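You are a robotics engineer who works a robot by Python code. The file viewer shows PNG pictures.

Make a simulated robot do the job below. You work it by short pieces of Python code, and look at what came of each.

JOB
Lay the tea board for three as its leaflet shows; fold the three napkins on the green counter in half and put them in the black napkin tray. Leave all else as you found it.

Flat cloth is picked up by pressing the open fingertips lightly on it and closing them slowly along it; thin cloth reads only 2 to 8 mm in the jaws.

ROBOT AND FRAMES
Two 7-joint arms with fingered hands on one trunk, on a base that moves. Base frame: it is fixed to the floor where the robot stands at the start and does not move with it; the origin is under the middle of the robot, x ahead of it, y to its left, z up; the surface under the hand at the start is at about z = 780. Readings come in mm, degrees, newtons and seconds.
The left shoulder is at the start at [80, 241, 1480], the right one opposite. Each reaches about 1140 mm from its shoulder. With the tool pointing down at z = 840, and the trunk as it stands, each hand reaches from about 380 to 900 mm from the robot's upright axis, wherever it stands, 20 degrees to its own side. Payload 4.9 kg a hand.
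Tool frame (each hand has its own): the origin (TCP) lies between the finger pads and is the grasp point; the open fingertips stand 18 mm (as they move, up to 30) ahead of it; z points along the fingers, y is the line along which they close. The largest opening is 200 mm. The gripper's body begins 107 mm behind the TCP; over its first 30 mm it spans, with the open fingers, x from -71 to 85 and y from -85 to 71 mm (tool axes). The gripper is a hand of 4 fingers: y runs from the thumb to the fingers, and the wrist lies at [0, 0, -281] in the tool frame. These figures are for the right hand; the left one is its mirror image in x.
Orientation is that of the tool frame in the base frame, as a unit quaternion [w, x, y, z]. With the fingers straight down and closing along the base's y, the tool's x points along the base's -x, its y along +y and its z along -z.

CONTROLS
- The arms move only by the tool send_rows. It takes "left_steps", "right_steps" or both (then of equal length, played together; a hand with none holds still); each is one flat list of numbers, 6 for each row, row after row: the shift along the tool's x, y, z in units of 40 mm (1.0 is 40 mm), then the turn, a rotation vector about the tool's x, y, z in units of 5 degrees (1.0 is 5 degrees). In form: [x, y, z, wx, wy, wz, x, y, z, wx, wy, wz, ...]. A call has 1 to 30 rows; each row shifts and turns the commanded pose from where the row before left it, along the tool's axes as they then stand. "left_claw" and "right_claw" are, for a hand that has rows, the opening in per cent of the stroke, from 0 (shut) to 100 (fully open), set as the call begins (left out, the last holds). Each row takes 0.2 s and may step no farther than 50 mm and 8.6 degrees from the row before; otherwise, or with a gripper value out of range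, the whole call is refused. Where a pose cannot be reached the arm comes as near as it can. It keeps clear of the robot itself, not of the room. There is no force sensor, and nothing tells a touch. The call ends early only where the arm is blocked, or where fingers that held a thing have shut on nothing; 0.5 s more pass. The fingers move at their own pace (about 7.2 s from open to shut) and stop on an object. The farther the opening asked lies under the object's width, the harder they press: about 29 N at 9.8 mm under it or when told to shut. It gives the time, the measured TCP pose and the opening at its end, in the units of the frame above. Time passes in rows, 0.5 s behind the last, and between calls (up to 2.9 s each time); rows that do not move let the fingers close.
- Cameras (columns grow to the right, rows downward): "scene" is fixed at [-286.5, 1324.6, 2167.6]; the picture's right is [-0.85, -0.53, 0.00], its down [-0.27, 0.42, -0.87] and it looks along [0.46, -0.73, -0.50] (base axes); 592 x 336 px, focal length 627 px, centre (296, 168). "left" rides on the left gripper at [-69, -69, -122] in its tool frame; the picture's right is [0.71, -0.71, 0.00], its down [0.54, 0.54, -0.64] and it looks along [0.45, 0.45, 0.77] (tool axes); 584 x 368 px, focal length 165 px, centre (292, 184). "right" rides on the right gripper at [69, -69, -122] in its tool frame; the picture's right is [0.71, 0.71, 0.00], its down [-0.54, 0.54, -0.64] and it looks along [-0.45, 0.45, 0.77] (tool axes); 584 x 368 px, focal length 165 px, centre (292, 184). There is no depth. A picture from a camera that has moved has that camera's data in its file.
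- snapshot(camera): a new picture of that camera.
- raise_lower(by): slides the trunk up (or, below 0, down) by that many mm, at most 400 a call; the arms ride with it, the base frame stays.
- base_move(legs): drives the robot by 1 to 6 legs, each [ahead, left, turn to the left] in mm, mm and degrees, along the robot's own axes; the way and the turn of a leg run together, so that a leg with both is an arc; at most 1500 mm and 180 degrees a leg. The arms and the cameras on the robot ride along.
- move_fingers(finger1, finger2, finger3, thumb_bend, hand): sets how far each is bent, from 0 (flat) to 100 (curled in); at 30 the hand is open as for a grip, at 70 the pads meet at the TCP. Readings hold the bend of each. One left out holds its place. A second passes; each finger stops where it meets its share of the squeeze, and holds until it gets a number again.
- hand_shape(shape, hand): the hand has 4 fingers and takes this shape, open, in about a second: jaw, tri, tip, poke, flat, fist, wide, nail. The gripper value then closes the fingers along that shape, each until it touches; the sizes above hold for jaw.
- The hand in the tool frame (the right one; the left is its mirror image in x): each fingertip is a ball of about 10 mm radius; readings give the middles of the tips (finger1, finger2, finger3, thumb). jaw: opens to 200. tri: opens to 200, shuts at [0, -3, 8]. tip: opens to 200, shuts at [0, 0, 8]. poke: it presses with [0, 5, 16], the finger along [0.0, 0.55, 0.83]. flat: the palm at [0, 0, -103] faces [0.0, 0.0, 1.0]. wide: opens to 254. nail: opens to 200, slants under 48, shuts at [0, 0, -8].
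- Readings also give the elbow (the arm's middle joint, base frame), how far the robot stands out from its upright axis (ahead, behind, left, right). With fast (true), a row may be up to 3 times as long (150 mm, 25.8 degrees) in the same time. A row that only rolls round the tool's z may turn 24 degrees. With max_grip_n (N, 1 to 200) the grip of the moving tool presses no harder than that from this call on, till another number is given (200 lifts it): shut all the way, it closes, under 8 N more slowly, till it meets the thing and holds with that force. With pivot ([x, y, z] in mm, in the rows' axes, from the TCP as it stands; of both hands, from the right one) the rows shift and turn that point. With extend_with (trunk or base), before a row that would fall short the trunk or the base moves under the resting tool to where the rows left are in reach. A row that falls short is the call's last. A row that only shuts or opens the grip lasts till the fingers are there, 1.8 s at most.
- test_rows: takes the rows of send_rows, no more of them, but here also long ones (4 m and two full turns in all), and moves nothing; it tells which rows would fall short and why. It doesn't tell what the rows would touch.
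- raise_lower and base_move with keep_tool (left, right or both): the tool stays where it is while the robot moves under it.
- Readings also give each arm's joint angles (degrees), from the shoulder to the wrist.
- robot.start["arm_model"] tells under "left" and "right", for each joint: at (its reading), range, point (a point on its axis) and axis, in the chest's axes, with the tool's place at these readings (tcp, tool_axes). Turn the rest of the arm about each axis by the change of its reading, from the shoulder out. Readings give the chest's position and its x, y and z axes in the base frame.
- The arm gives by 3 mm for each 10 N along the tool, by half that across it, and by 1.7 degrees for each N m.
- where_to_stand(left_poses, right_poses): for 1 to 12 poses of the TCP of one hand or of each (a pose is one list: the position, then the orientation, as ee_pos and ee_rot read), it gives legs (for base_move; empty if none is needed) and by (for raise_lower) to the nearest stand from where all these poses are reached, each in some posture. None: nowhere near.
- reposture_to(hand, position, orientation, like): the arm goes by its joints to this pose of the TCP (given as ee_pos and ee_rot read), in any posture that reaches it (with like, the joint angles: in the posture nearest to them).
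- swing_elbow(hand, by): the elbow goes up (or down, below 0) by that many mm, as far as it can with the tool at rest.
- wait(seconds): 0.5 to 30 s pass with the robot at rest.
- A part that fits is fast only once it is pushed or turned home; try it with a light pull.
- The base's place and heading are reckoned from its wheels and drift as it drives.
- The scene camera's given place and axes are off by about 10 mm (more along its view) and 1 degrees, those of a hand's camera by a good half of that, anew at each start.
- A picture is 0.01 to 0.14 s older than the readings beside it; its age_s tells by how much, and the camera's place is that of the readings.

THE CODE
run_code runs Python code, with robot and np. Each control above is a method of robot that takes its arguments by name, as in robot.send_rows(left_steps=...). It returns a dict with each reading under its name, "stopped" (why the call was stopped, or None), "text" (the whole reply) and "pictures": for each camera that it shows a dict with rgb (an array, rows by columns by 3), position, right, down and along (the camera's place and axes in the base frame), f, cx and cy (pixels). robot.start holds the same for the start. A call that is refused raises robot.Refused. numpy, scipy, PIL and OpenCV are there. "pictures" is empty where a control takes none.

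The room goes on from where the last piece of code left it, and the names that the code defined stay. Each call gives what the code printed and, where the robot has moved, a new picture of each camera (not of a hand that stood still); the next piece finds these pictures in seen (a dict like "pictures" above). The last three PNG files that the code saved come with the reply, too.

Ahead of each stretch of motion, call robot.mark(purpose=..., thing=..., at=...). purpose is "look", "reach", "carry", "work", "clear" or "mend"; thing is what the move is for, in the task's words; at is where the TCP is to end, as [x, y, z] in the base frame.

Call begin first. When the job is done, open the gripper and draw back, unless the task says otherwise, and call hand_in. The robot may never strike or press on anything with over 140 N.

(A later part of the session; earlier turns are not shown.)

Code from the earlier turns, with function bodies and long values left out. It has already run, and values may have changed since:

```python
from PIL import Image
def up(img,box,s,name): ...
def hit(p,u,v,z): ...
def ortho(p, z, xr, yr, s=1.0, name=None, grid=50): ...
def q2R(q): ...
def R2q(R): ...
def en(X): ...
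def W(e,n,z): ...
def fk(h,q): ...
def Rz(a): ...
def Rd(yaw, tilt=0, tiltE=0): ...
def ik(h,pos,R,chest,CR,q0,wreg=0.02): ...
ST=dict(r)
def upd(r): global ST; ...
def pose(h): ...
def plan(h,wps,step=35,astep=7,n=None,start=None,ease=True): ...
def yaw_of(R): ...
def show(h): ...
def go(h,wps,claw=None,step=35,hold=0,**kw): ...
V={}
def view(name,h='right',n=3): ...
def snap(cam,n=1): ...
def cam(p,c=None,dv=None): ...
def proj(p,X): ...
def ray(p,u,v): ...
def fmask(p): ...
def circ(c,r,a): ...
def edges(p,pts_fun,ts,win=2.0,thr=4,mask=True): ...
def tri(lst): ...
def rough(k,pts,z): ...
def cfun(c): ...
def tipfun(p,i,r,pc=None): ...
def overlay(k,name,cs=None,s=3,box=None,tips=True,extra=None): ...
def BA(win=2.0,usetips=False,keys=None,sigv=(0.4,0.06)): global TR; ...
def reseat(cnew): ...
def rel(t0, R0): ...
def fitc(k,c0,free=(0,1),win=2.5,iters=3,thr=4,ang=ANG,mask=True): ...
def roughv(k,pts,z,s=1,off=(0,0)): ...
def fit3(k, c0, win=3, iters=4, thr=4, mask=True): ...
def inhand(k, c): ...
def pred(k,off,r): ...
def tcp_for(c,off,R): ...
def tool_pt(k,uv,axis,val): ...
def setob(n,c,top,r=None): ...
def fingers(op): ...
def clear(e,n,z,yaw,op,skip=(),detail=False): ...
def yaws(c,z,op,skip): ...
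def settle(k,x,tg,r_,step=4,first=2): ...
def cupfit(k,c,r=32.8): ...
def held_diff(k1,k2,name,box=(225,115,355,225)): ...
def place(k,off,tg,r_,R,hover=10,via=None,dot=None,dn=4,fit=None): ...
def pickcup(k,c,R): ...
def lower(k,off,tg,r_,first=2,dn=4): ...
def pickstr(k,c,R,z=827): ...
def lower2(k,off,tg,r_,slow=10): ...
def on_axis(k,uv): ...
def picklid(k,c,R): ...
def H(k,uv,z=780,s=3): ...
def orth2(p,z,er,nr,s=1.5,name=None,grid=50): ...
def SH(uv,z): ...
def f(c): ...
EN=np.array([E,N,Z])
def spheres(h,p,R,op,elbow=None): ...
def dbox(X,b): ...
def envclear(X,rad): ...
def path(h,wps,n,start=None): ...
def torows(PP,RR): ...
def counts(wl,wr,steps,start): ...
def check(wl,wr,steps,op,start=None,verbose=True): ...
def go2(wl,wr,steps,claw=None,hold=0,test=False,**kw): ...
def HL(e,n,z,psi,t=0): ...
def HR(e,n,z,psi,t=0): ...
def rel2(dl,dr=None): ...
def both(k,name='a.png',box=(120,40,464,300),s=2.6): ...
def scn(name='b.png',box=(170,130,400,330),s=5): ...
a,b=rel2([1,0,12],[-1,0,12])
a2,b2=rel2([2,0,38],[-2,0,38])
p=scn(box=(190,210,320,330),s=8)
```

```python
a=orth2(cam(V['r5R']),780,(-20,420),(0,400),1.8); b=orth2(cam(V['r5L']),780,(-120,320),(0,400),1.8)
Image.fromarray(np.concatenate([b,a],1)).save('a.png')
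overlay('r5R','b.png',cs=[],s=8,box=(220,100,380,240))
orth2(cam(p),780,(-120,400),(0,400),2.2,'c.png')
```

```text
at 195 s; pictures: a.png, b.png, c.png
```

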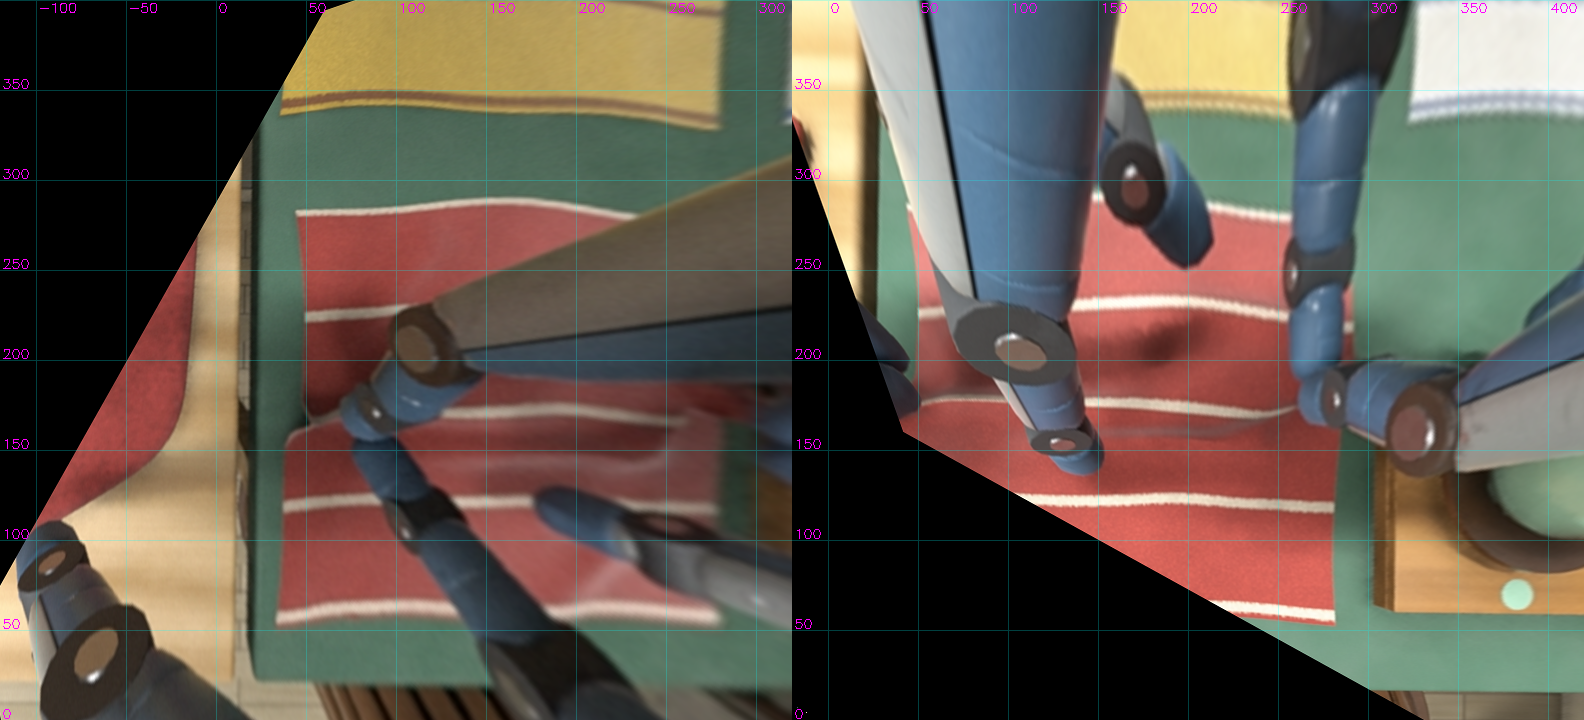

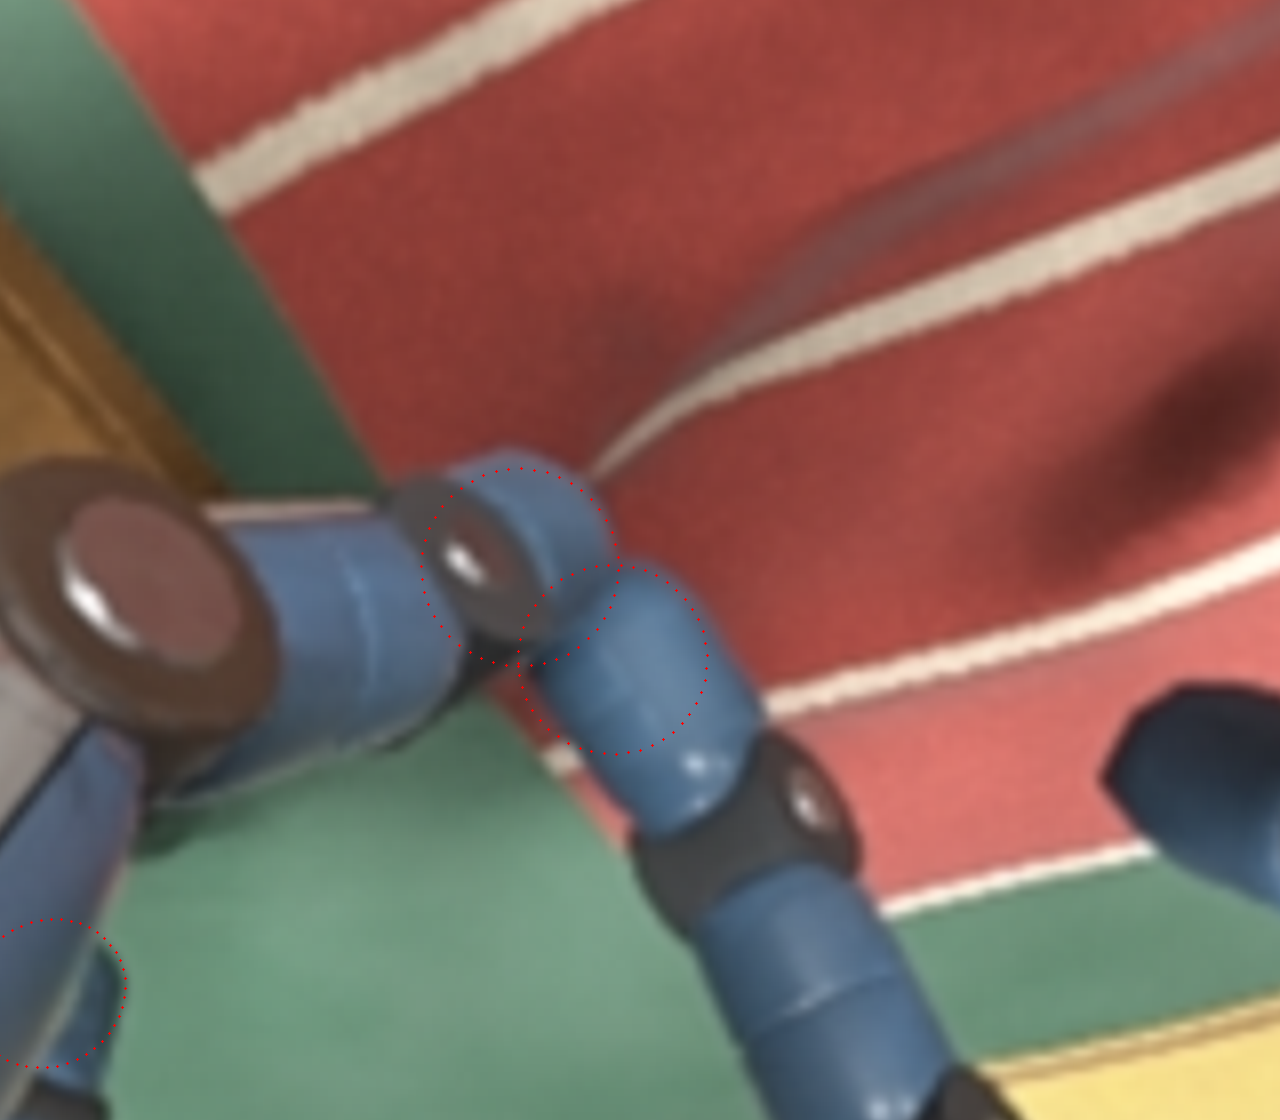

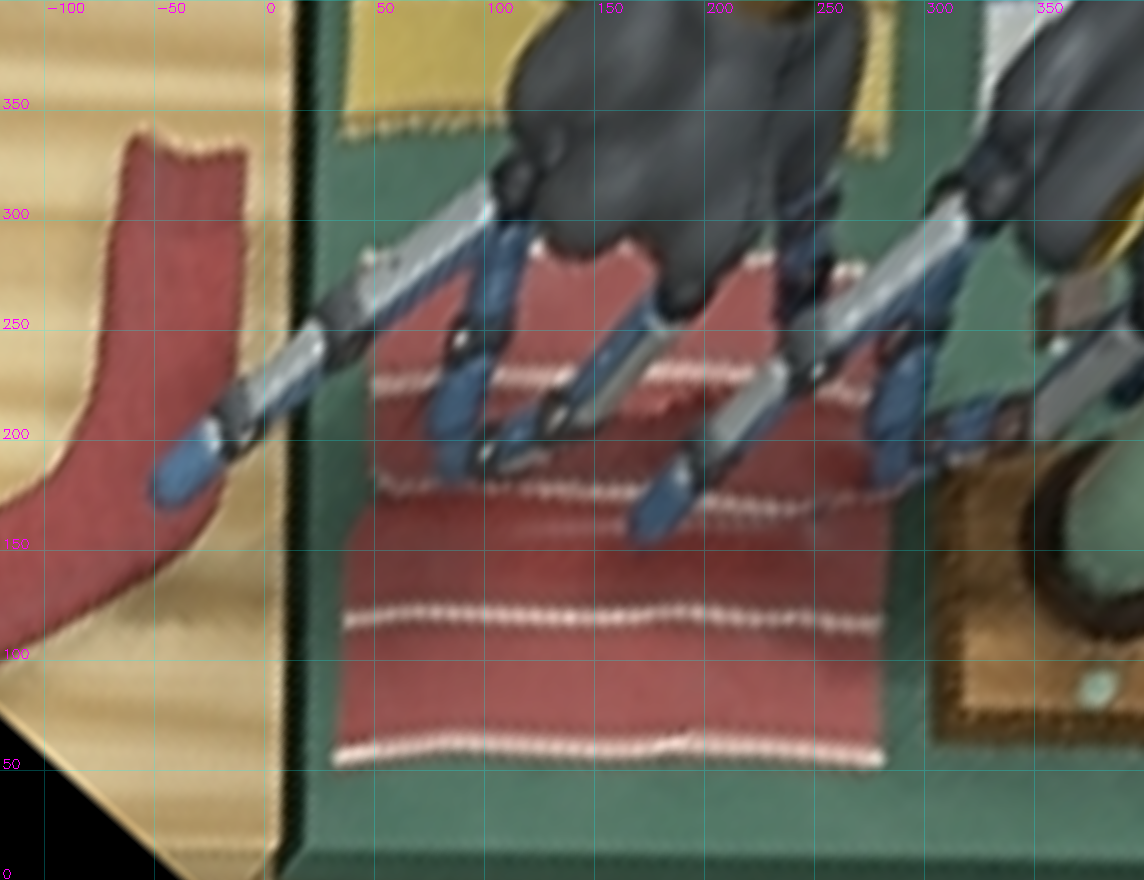

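```python
def pinch(cmdz=795.3,rows=18,grip=6):
    # close both pinches slowly, the fingertips kept on the cloth
    for attempt in range(3):
        dz=[cmdz-CZ[h] for h in('left','right')]
        a,b=rel2([0,0,dz[0]],[0,0,dz[1]]); CZ.update(left=cmdz,right=cmdz)
        r=go2([a],[b],[4],claw=0,hold=rows,max_grip_n=grip)
        print(ST['left_fingertips'],ST['right_fingertips'])
        if r['stopped']: CZ.update({h:ST[h+'_ee_pos'][2] for h in CZ})
        if max(ST['left_opening'],ST['right_opening'])<9: break
        rows=max(3,int(max(ST['left_opening'],ST['right_opening'])/4))
robot.mark(purpose='mend',thing='red napkin: pinch its middle line anew',at=W(262,167,798).tolist())
wl=[HL(70,169,815,16)]; wr=[HR(262,167,815,16)]
_=check([HL(70,169,797,16)],[HR(262,167,797,16)],[30],76)
r=go2(wl,wr,[3],claw=38,hold=9)
r=go2([HL(70,169,804,16),HL(70,169,797,16)],[HR(262,167,804,16),HR(262,167,797,16)],[11,4]); CZ=dict(left=797,right=797)
print(ST['left_fingertips'],ST['right_fingertips'])
both('r6',name='c.png')
pinch()
both('r7'); p=scn(box=(190,210,320,330),s=8)
```

```text
rows [1] {('right', 'board'): (13.0, 1), ('right', 'stack'): (13.1, 1), 'hands': (16.0, 1), ('left', 'sock'): (7.5, 1)} {'left': [69.0, 69.0, -128.0, 105.0, 56.0, -62.0, -112.0], 'right': [6.0, 44.0, -92.0, 82.0, 45.0, -82.0, 63.0]}
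left t 197.7 enz [ 70.  169.1 815.3] yaw 106.3 zaxis [-0.001, -0.002, -1.0] open 76.4 q [69.7, 70.6, -127.9, 107.0, 56.6, -62.9, -111.6] stopped None
right t 197.7 enz [261.8 167.3 815.1] yaw -74.2 zaxis [0.002, -0.001, -1.0] open 74.1 q [5.9, 45.2, -91.0, 83.7, 45.3, -84.8, 64.9] stopped None
left t 199.0 enz [ 70.5 168.9 799. ] yaw 105.8 zaxis [0.001, -0.003, -1.0] open 77.6 q [69.2, 69.4, -128.7, 104.8, 56.1, -61.6, -112.8] stopped None
right t 199.0 enz [261.9 166.9 799.9] yaw -73.8 zaxis [-0.002, 0.001, -1.0] open 74.9 q [5.5, 44.4, -91.1, 81.7, 44.6, -83.0, 63.6] stopped None
[[-146.1, 0.0, -12.8], [0.9, 48.1, 8.6], [144.4, -0.6, -11.2], [0.1, -47.4, 7.7]] [[146.7, 0.1, -11.8], [-0.6, 47.0, 8.1], [-145.4, -0.4, -13.3], [0.4, -46.8, 7.7]]
left t 203.3 enz [ 70.3 167.6 796.7] yaw 105.8 zaxis [0.002, -0.005, -1.0] open 32.0 q [69.2, 69.3, -128.8, 104.6, 56.2, -61.5, -112.9] stopped None
right t 203.3 enz [261.8 165.3 798.7] yaw -73.7 zaxis [-0.0, -0.004, -1.0] open 46.8 q [5.4, 44.3, -91.1, 81.6, 44.8, -83.1, 63.4] stopped None
[[-138.5, -0.1, -5.4], [-0.1, 41.7, 5.8], [130.9, -0.3, -1.2], [0.3, 1.9, 4.5]] [[141.3, -0.9, -9.0], [-0.3, 18.0, 5.6], [-142.9, -0.1, -11.2], [0.2, -43.2, 7.1]]
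left t 206.2 enz [ 70.6 167.8 796.6] yaw 105.8 zaxis [0.002, -0.008, -1.0] open 27.3 q [69.0, 69.2, -128.7, 104.3, 56.6, -61.6, -113.2] stopped None
right t 206.2 enz [262.  164.2 798.2] yaw -73.7 zaxis [0.001, -0.01, -1.0] open 43.3 q [5.2, 44.3, -90.9, 81.3, 45.2, -83.2, 63.2] stopped None
[[-126.2, -0.6, 1.6], [0.6, 38.8, 6.2], [115.9, -0.4, 5.4], [0.1, 6.2, 4.7]] [[114.7, -0.3, 6.2], [0.2, 10.6, 2.5], [-115.8, -0.4, 6.9], [-0.2, -40.0, 7.6]]
left t 208.4 enz [ 70.6 167.8 796.6] yaw 105.8 zaxis [0.002, -0.008, -1.0] open 27.3 q [69.0, 69.2, -128.7, 104.3, 56.6, -61.6, -113.2] stopped None
right t 208.4 enz [262.  164.2 798.2] yaw -73.7 zaxis [0.001, -0.01, -1.0] open 43.3 q [5.2, 44.3, -90.9, 81.3, 45.2, -83.2, 63.2] stopped None
[[-126.2, -0.6, 1.6], [0.6, 38.8, 6.2], [115.9, -0.4, 5.4], [0.1, 6.2, 4.7]] [[114.7, -0.3, 6.2], [0.2, 10.6, 2.5], [-115.8, -0.4, 6.9], [-0.2, -40.0, 7.6]]
at 208 s; pictures: scene, right, left, c.png, a.png, b.png
```

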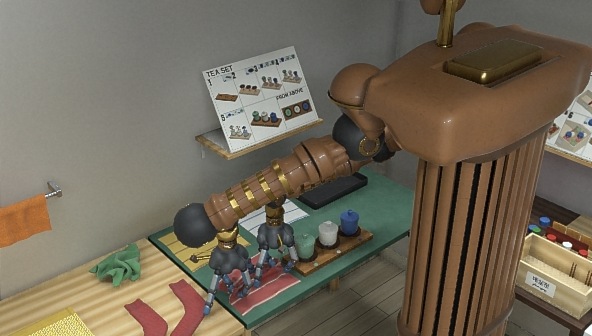

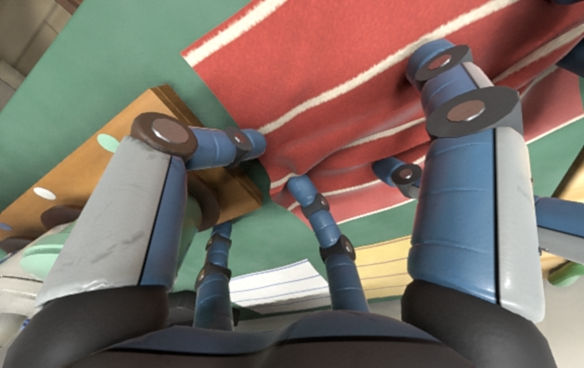

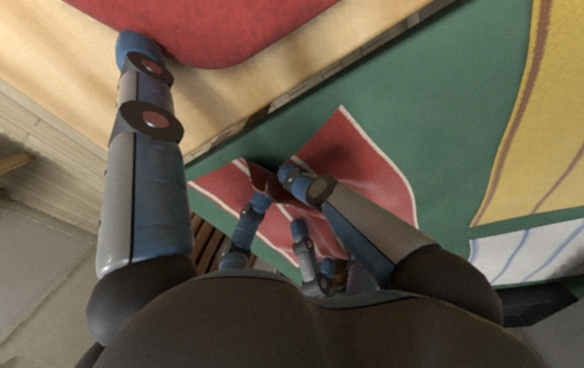

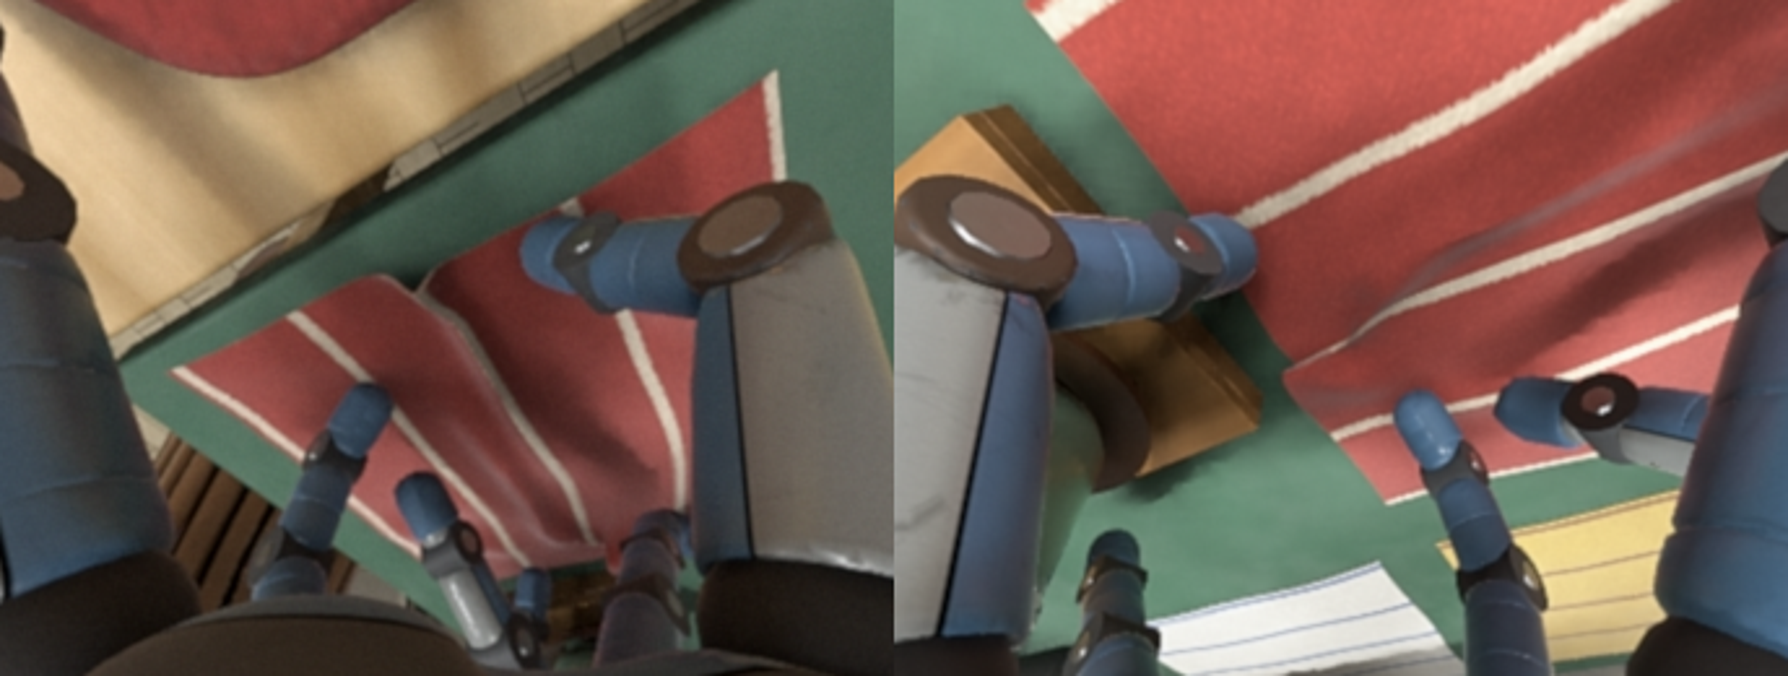

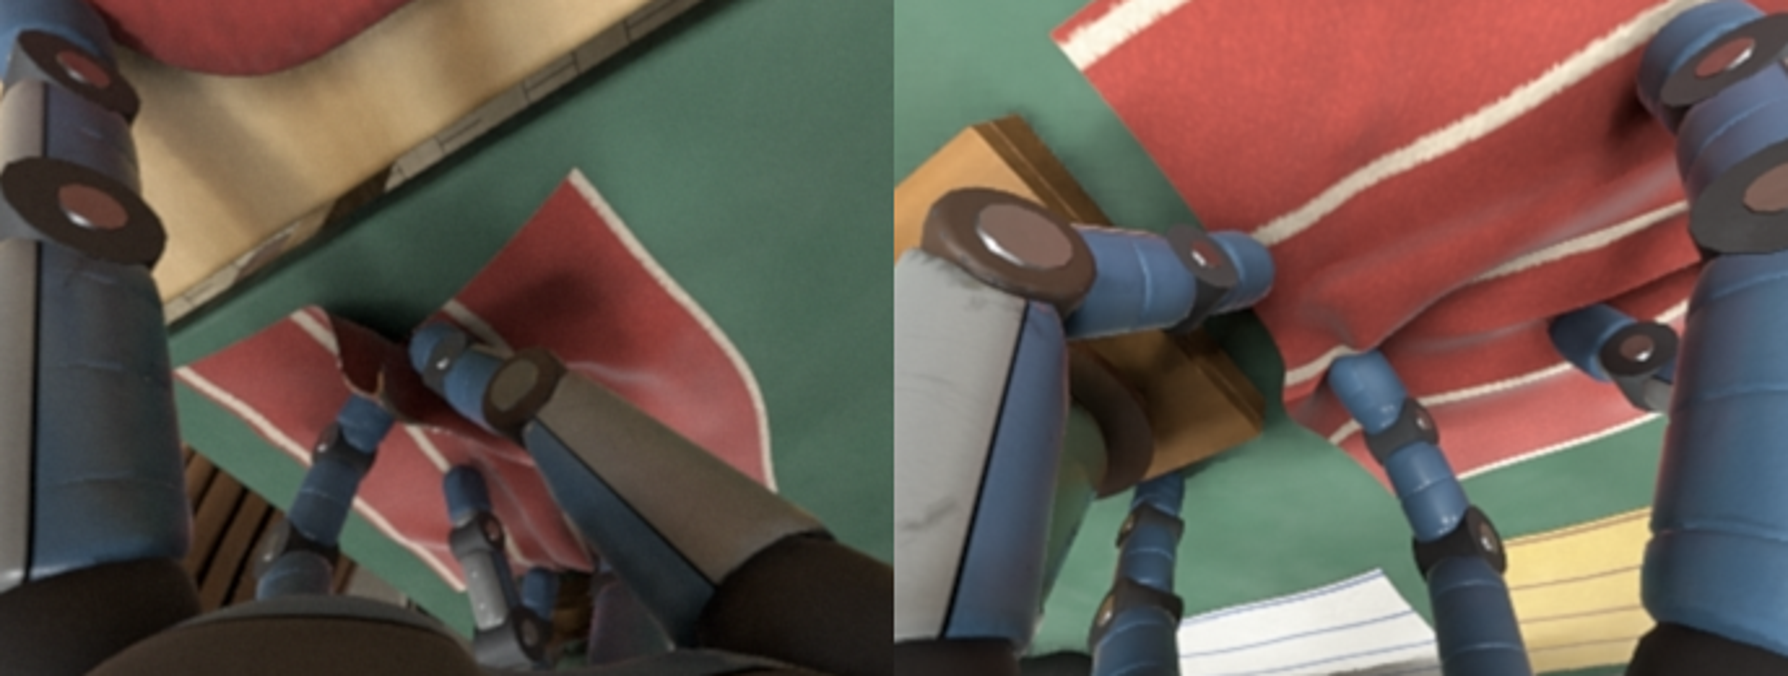

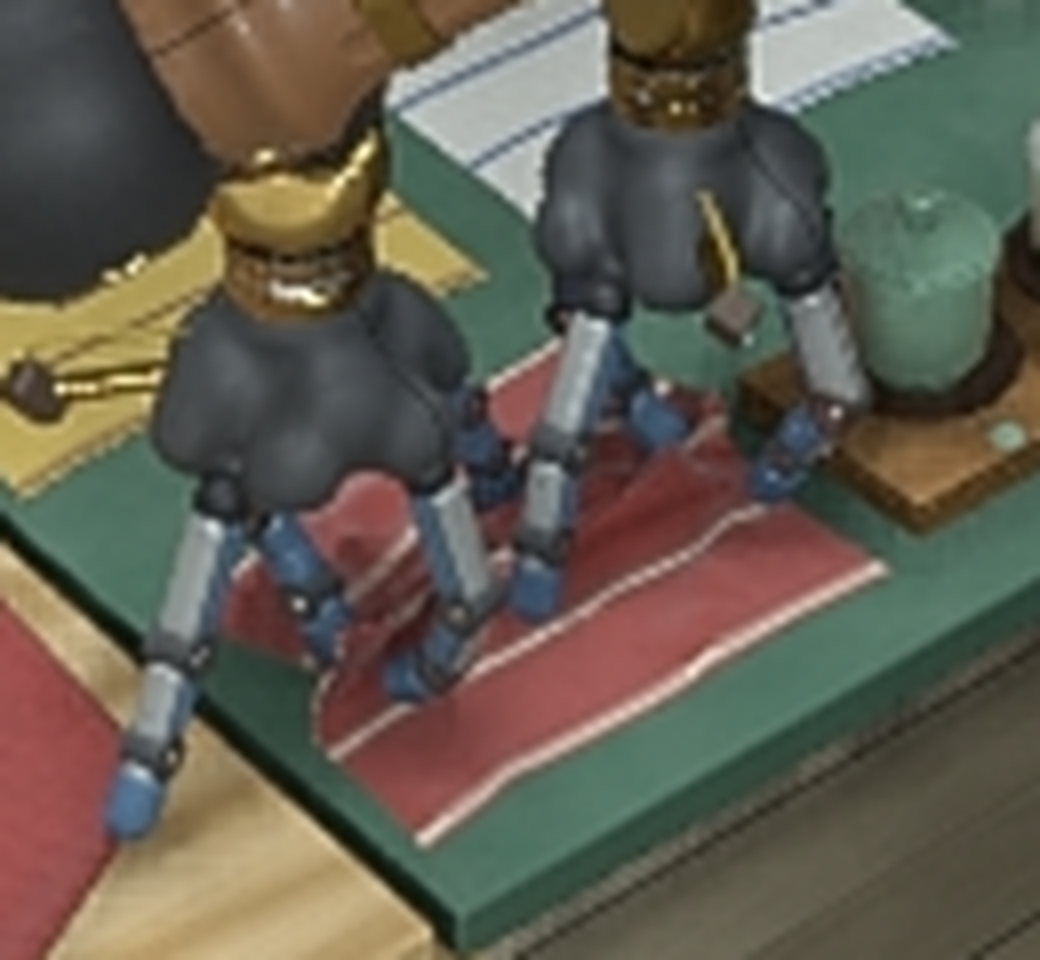

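```python
def maps(k,er=(-20,420),nr=(0,400),name='a.png',z=780.5,s=1.8):
    a=orth2(cam(V[k+'R']),z,er,nr,s); b=orth2(cam(V[k+'L']),z,er,nr,s)
    Image.fromarray(np.concatenate([b,a],1)).save(name)
def tipsw(h):
    p,R=pose(h); return en(p+np.array(ST[h+'_fingertips'])@R.T)
maps('r7',er=(-40,360),nr=(0,360),s=2.1)
print(tipsw('left'));print(tipsw('right'))
orth2(cam(p),780.5,(-120,400),(0,400),2.2,'b.png')
```

```text
[[-51.  134.  795. ]
 [ 81.8 130.5 790.7]
 [182.  199.6 791.2]
 [ 72.4 161.8 792. ]]
[[152.  131.7 792.2]
 [258.9 174.3 795.6]
 [373.3 196.2 791.1]
 [273.4 125.8 791. ]]
at 208 s; pictures: a.png, b.png
```

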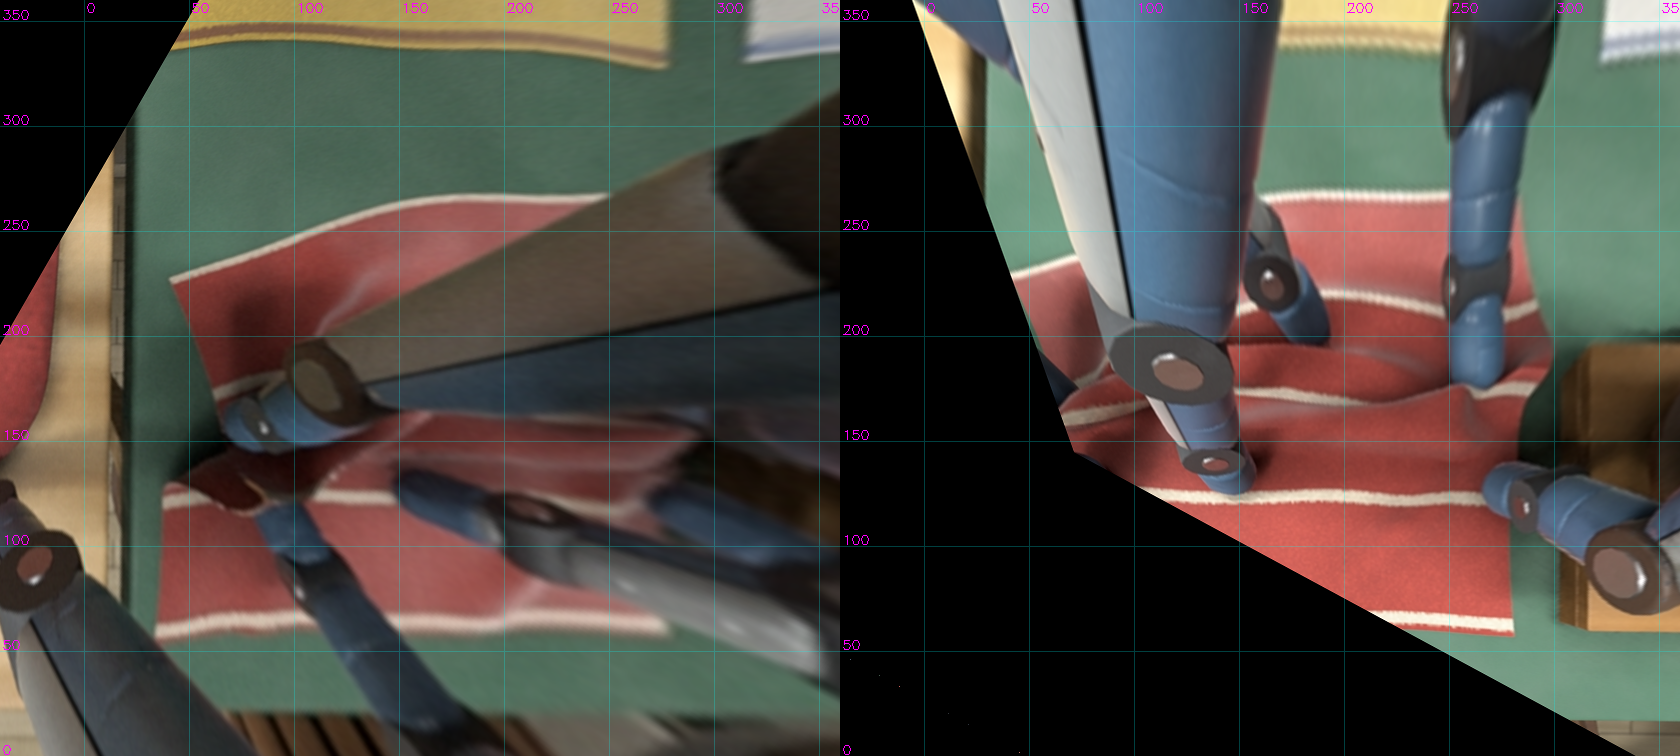

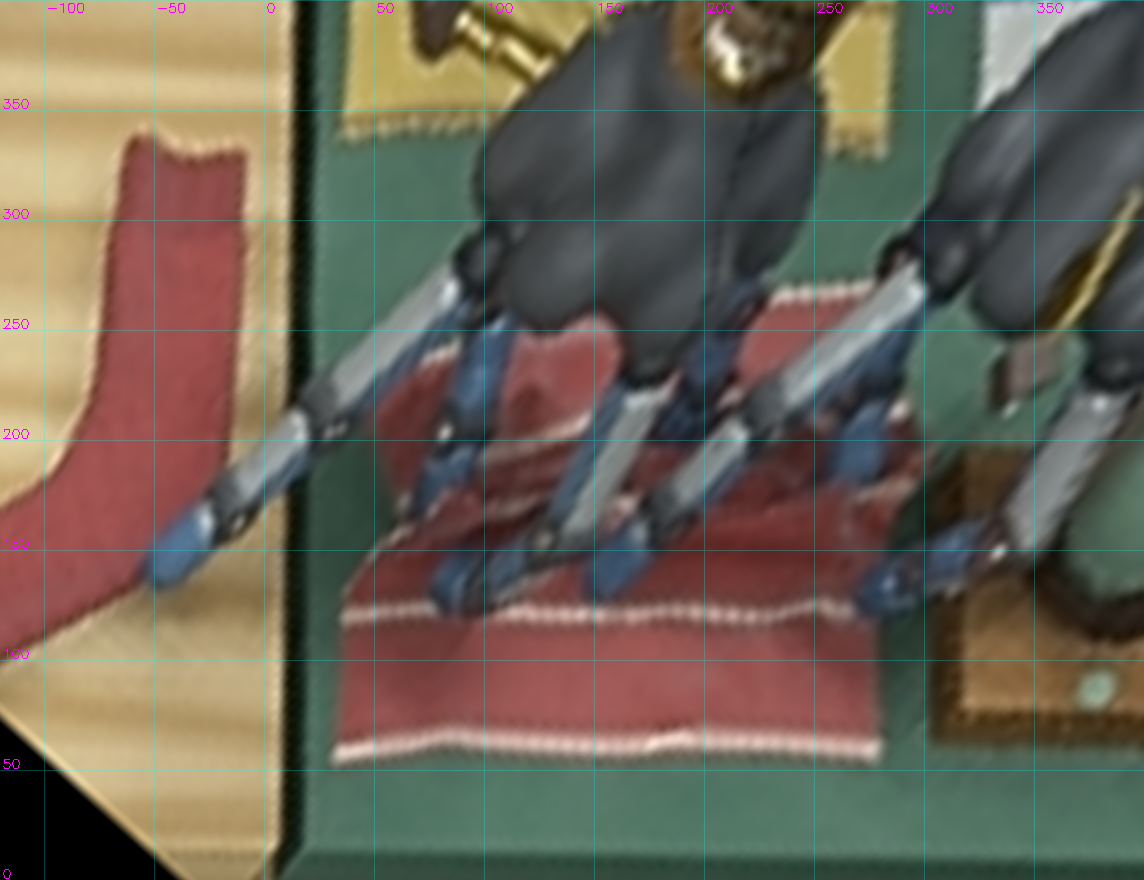

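```python
r=upd(robot.move_fingers(finger1=0,finger3=0,hand='right')); print(ST['right_fingertips'],ST['right_bend'],ST['right_opening'],ST['stopped'])
r=upd(robot.move_fingers(finger1=0,finger3=0,hand='left')); print(ST['left_fingertips'],ST['left_bend'],ST['left_opening'],ST['stopped'])
show('left');show('right'); print(ST['right_fingertips'],ST['right_bend'])
both('r8')
```

```text
[[123.7, 0.0, 0.6], [0.2, 10.6, 2.5], [-120.1, 0.2, 3.7], [-0.2, -40.0, 7.6]] [20.0, 71.0, 23.0, 57.0] 115.8 None
[[-130.9, -0.6, -0.7], [0.6, 38.8, 6.2], [121.8, 0.0, 3.6], [0.1, 6.2, 4.7]] [15.0, 59.0, 22.0, 71.0] 116.2 None
left t 211.0 enz [ 70.6 167.7 796.6] yaw 105.8 zaxis [0.002, -0.008, -1.0] open 116.2 q [69.0, 69.2, -128.7, 104.3, 56.6, -61.6, -113.2] stopped None
right t 211.0 enz [262.  164.2 798.2] yaw -73.7 zaxis [0.001, -0.01, -1.0] open 126.4 q [5.2, 44.3, -90.9, 81.3, 45.2, -83.2, 63.2] stopped None
[[134.4, -0.6, -5.9], [0.2, 10.6, 2.5], [-125.5, -0.4, 3.0], [-0.2, -40.0, 7.6]] [13.0, 71.0, 19.0, 57.0]
at 211 s; pictures: scene, right, left, a.png
```

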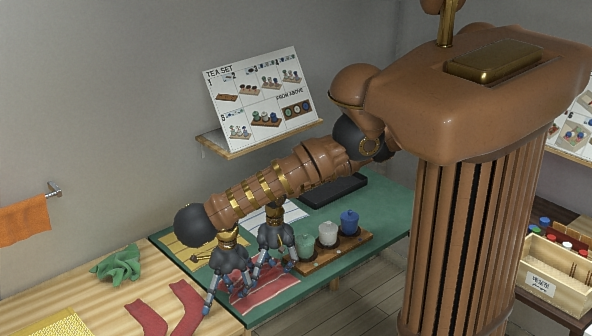

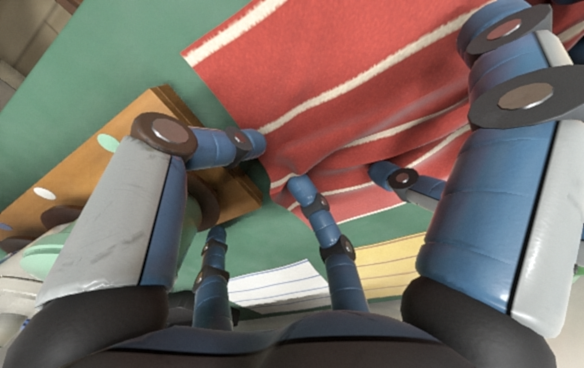

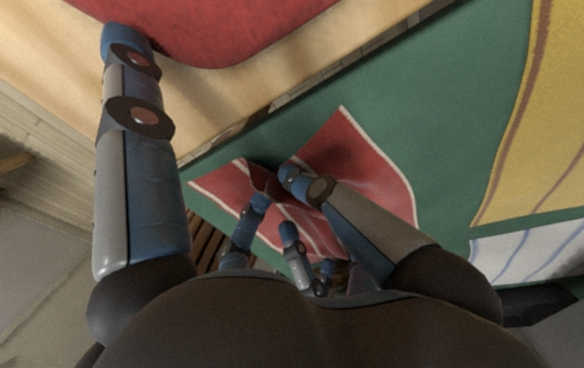

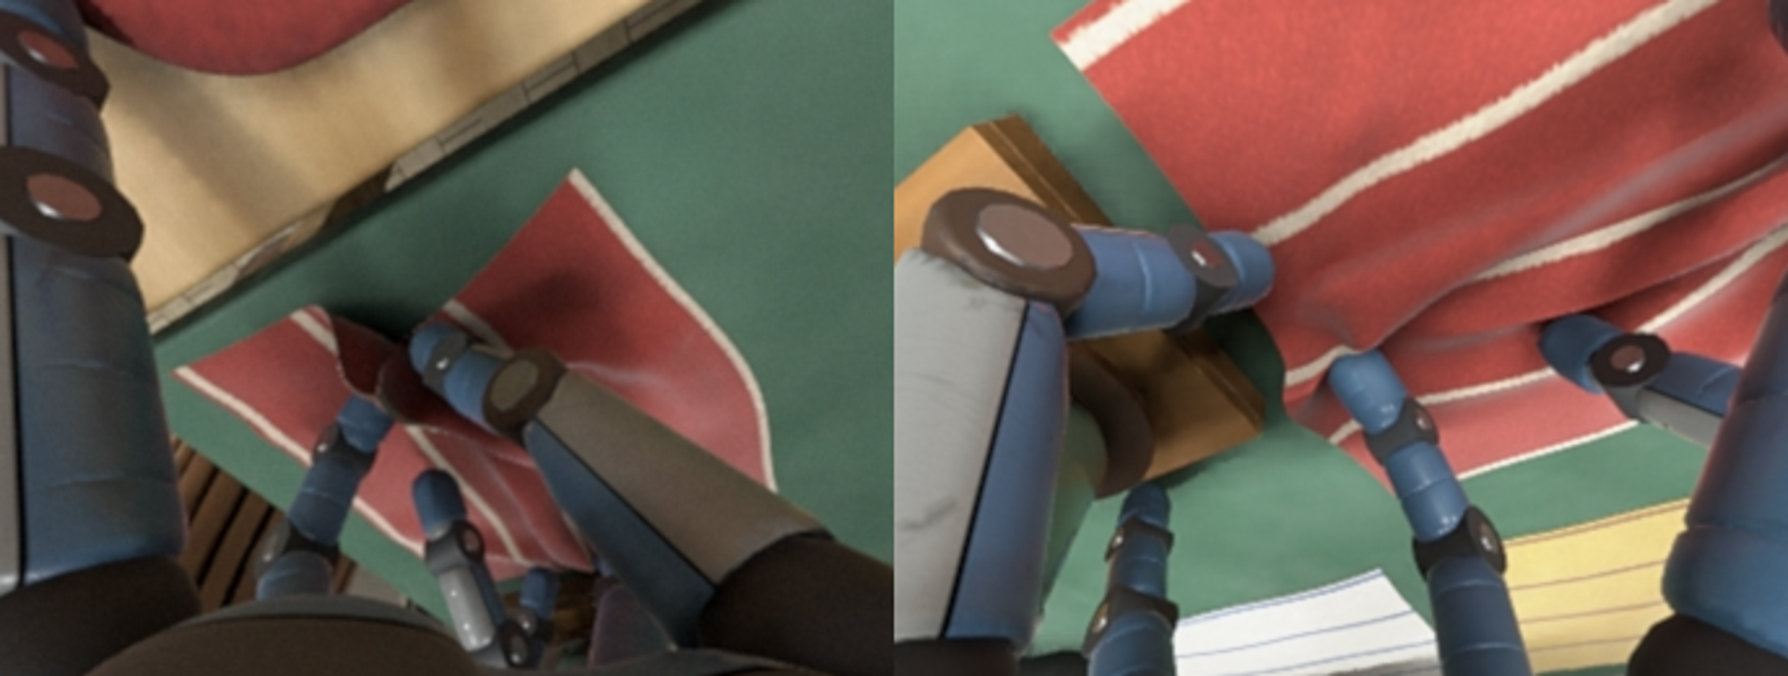

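```python
a,b=rel2([0,0,2.6],[0,0,4.2])
r=go2([a],[b],[2.2],max_grip_n=10); print(ST['left_fingertips'],ST['right_fingertips'])
r=upd(robot.move_fingers(finger1=0,finger3=0,finger2=75,thumb_bend=75,hand='right')); print(ST['right_fingertips'],ST['right_bend'],ST['stopped'])
r=upd(robot.move_fingers(finger1=0,finger3=0,finger2=75,thumb_bend=77,hand='left')); print(ST['left_fingertips'],ST['left_bend'],ST['stopped'])
show('left');show('right'); print(ST['right_fingertips'],ST['right_bend'])
both('r9',box=(170,70,420,270),s=3.5); maps('r9',er=(-40,360),nr=(0,360),s=2.1,name='b.png')
```

```text
left t 211.9 enz [ 69.5 169.3 797.6] yaw 105.8 zaxis [0.001, -0.003, -1.0] open 121.3 q [69.3, 69.4, -128.8, 104.9, 55.9, -61.6, -112.7] stopped None
right t 211.9 enz [261.4 166.8 799.7] yaw -73.7 zaxis [-0.003, 0.004, -1.0] open 130.7 q [5.7, 44.2, -91.2, 82.1, 44.3, -83.2, 63.7] stopped None
[[-135.5, 0.4, -5.6], [-0.3, 36.2, 4.3], [128.9, -0.3, -1.9], [0.1, 6.2, 4.7]] [[140.0, -0.7, -9.9], [0.2, 10.6, 2.5], [-130.5, -0.2, -3.0], [0.2, -35.8, 6.3]]
[[140.0, -0.7, -9.9], [-0.1, 0.0, 1.0], [-139.5, 0.6, -10.5], [-0.1, -19.6, 8.4]] [0.0, 74.0, 3.0, 66.0] None
[[-140.3, 0.4, -9.7], [0.5, 31.6, 7.5], [140.1, 0.0, -10.3], [0.0, 0.6, 7.9]] [1.0, 61.0, 1.0, 71.0] None
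left t 214.5 enz [ 70.7 167.9 798.8] yaw 105.8 zaxis [0.001, -0.007, -1.0] open 126.4 q [69.1, 69.4, -128.7, 104.7, 56.4, -61.7, -112.9] stopped None
right t 214.5 enz [261.9 165.6 801.3] yaw -73.7 zaxis [-0.003, -0.001, -1.0] open 127.1 q [5.6, 44.3, -91.1, 82.1, 44.5, -83.3, 63.6] stopped None
[[140.0, -0.7, -9.9], [0.0, 2.5, 3.0], [-139.5, 0.6, -10.5], [-0.2, -14.4, 9.1]] [0.0, 73.0, 3.0, 70.0]
at 218 s; pictures: scene, left, a.png, b.png
```

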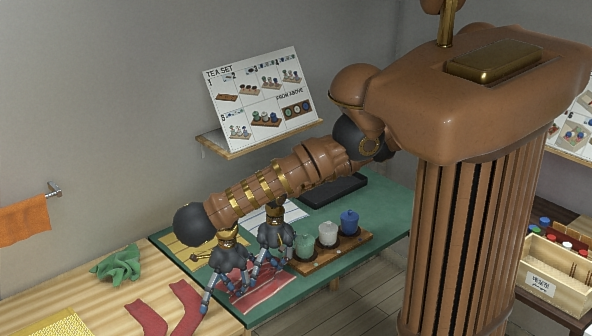

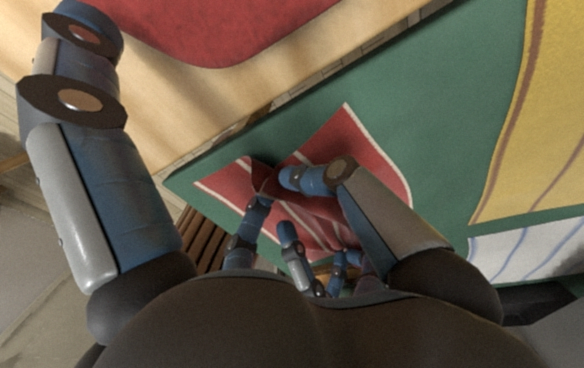

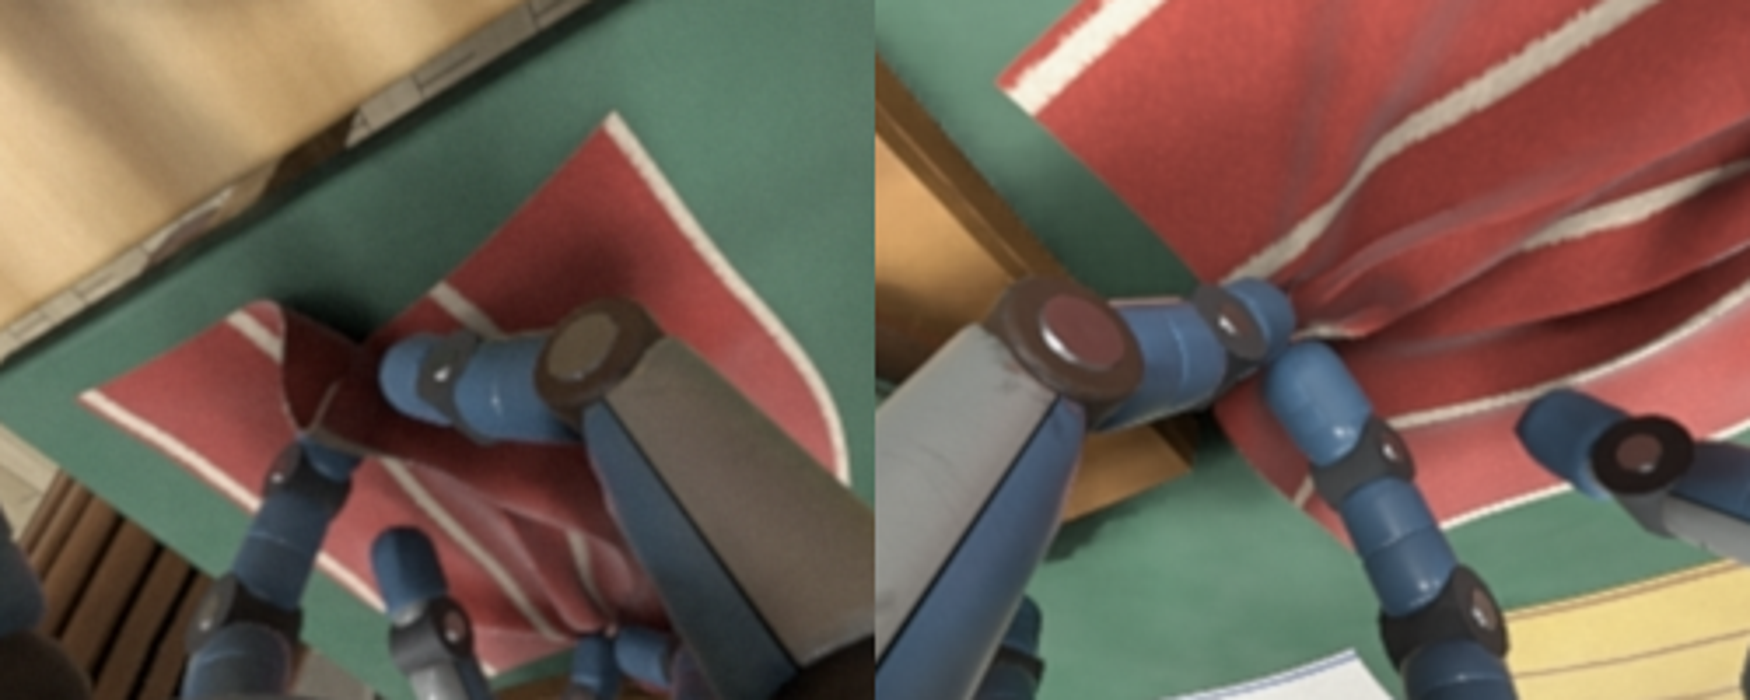

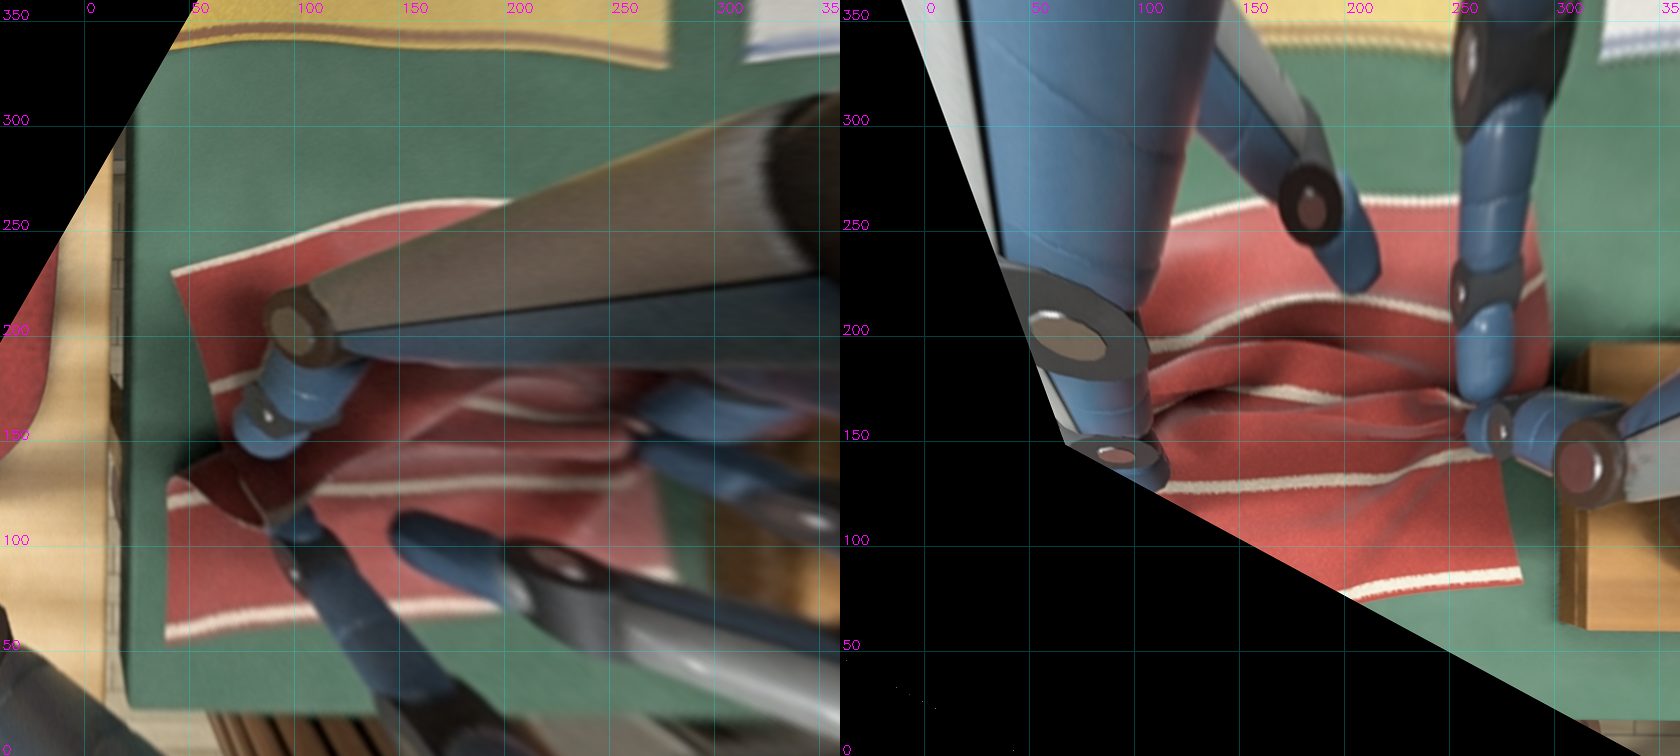

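```python
def nudge(h,d,**kw):
    p,R=pose(h); rows=list(R.T@(np.array(d,float)@EN)/40)+[0,0,0]
    r=upd(robot.send_rows(**{h+'_steps':[float(x) for x in rows]},**kw)); show(h); return r
def fing(h,**kw):
    r=upd(robot.move_fingers(hand=h,**kw)); print(h,ST[h+'_fingertips'][1::2],ST[h+'_bend'],'z',ST[h+'_ee_pos'][2],ST['stopped']); return r
nudge('right',[0,0,4.5])
fing('right',finger2=59)
nudge('right',[0,0,-5.5]); print(ST['right_fingertips'],ST['left_fingertips']); print(tipsw('right'))
both('r10',box=(170,70,420,270),s=3.5); maps('r10',er=(-40,360),nr=(0,360),s=2.1,name='b.png')
```

```text
right t 221.7 enz [262.1 167.1 804.2] yaw -73.8 zaxis [-0.004, 0.005, -1.0] open 127.1 q [5.8, 44.4, -91.1, 82.6, 44.3, -83.6, 63.8] stopped None
right [[0.8, 14.1, 2.9], [0.0, -8.2, 6.8]] [0.0, 71.0, 3.0, 70.0] z 804.1 None
right t 224.0 enz [262.1 166.7 798.8] yaw -73.8 zaxis [-0.003, 0.004, -1.0] open 126.4 q [5.6, 44.1, -91.0, 81.8, 44.2, -83.1, 63.5] stopped None
[[140.0, -0.7, -9.9], [-0.5, 20.9, 3.6], [-139.5, 0.6, -10.5], [-0.3, -7.7, 7.3]] [[-140.3, 0.4, -9.7], [0.5, 30.6, 9.7], [140.1, 0.0, -10.3], [0.0, 3.9, -1.1]]
[[127.9 127.  808.9]
 [256.7 186.9 795.3]
 [395.9 206.2 809.1]
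 [264.5 159.4 791.5]]
at 224 s; pictures: scene, a.png, b.png
```

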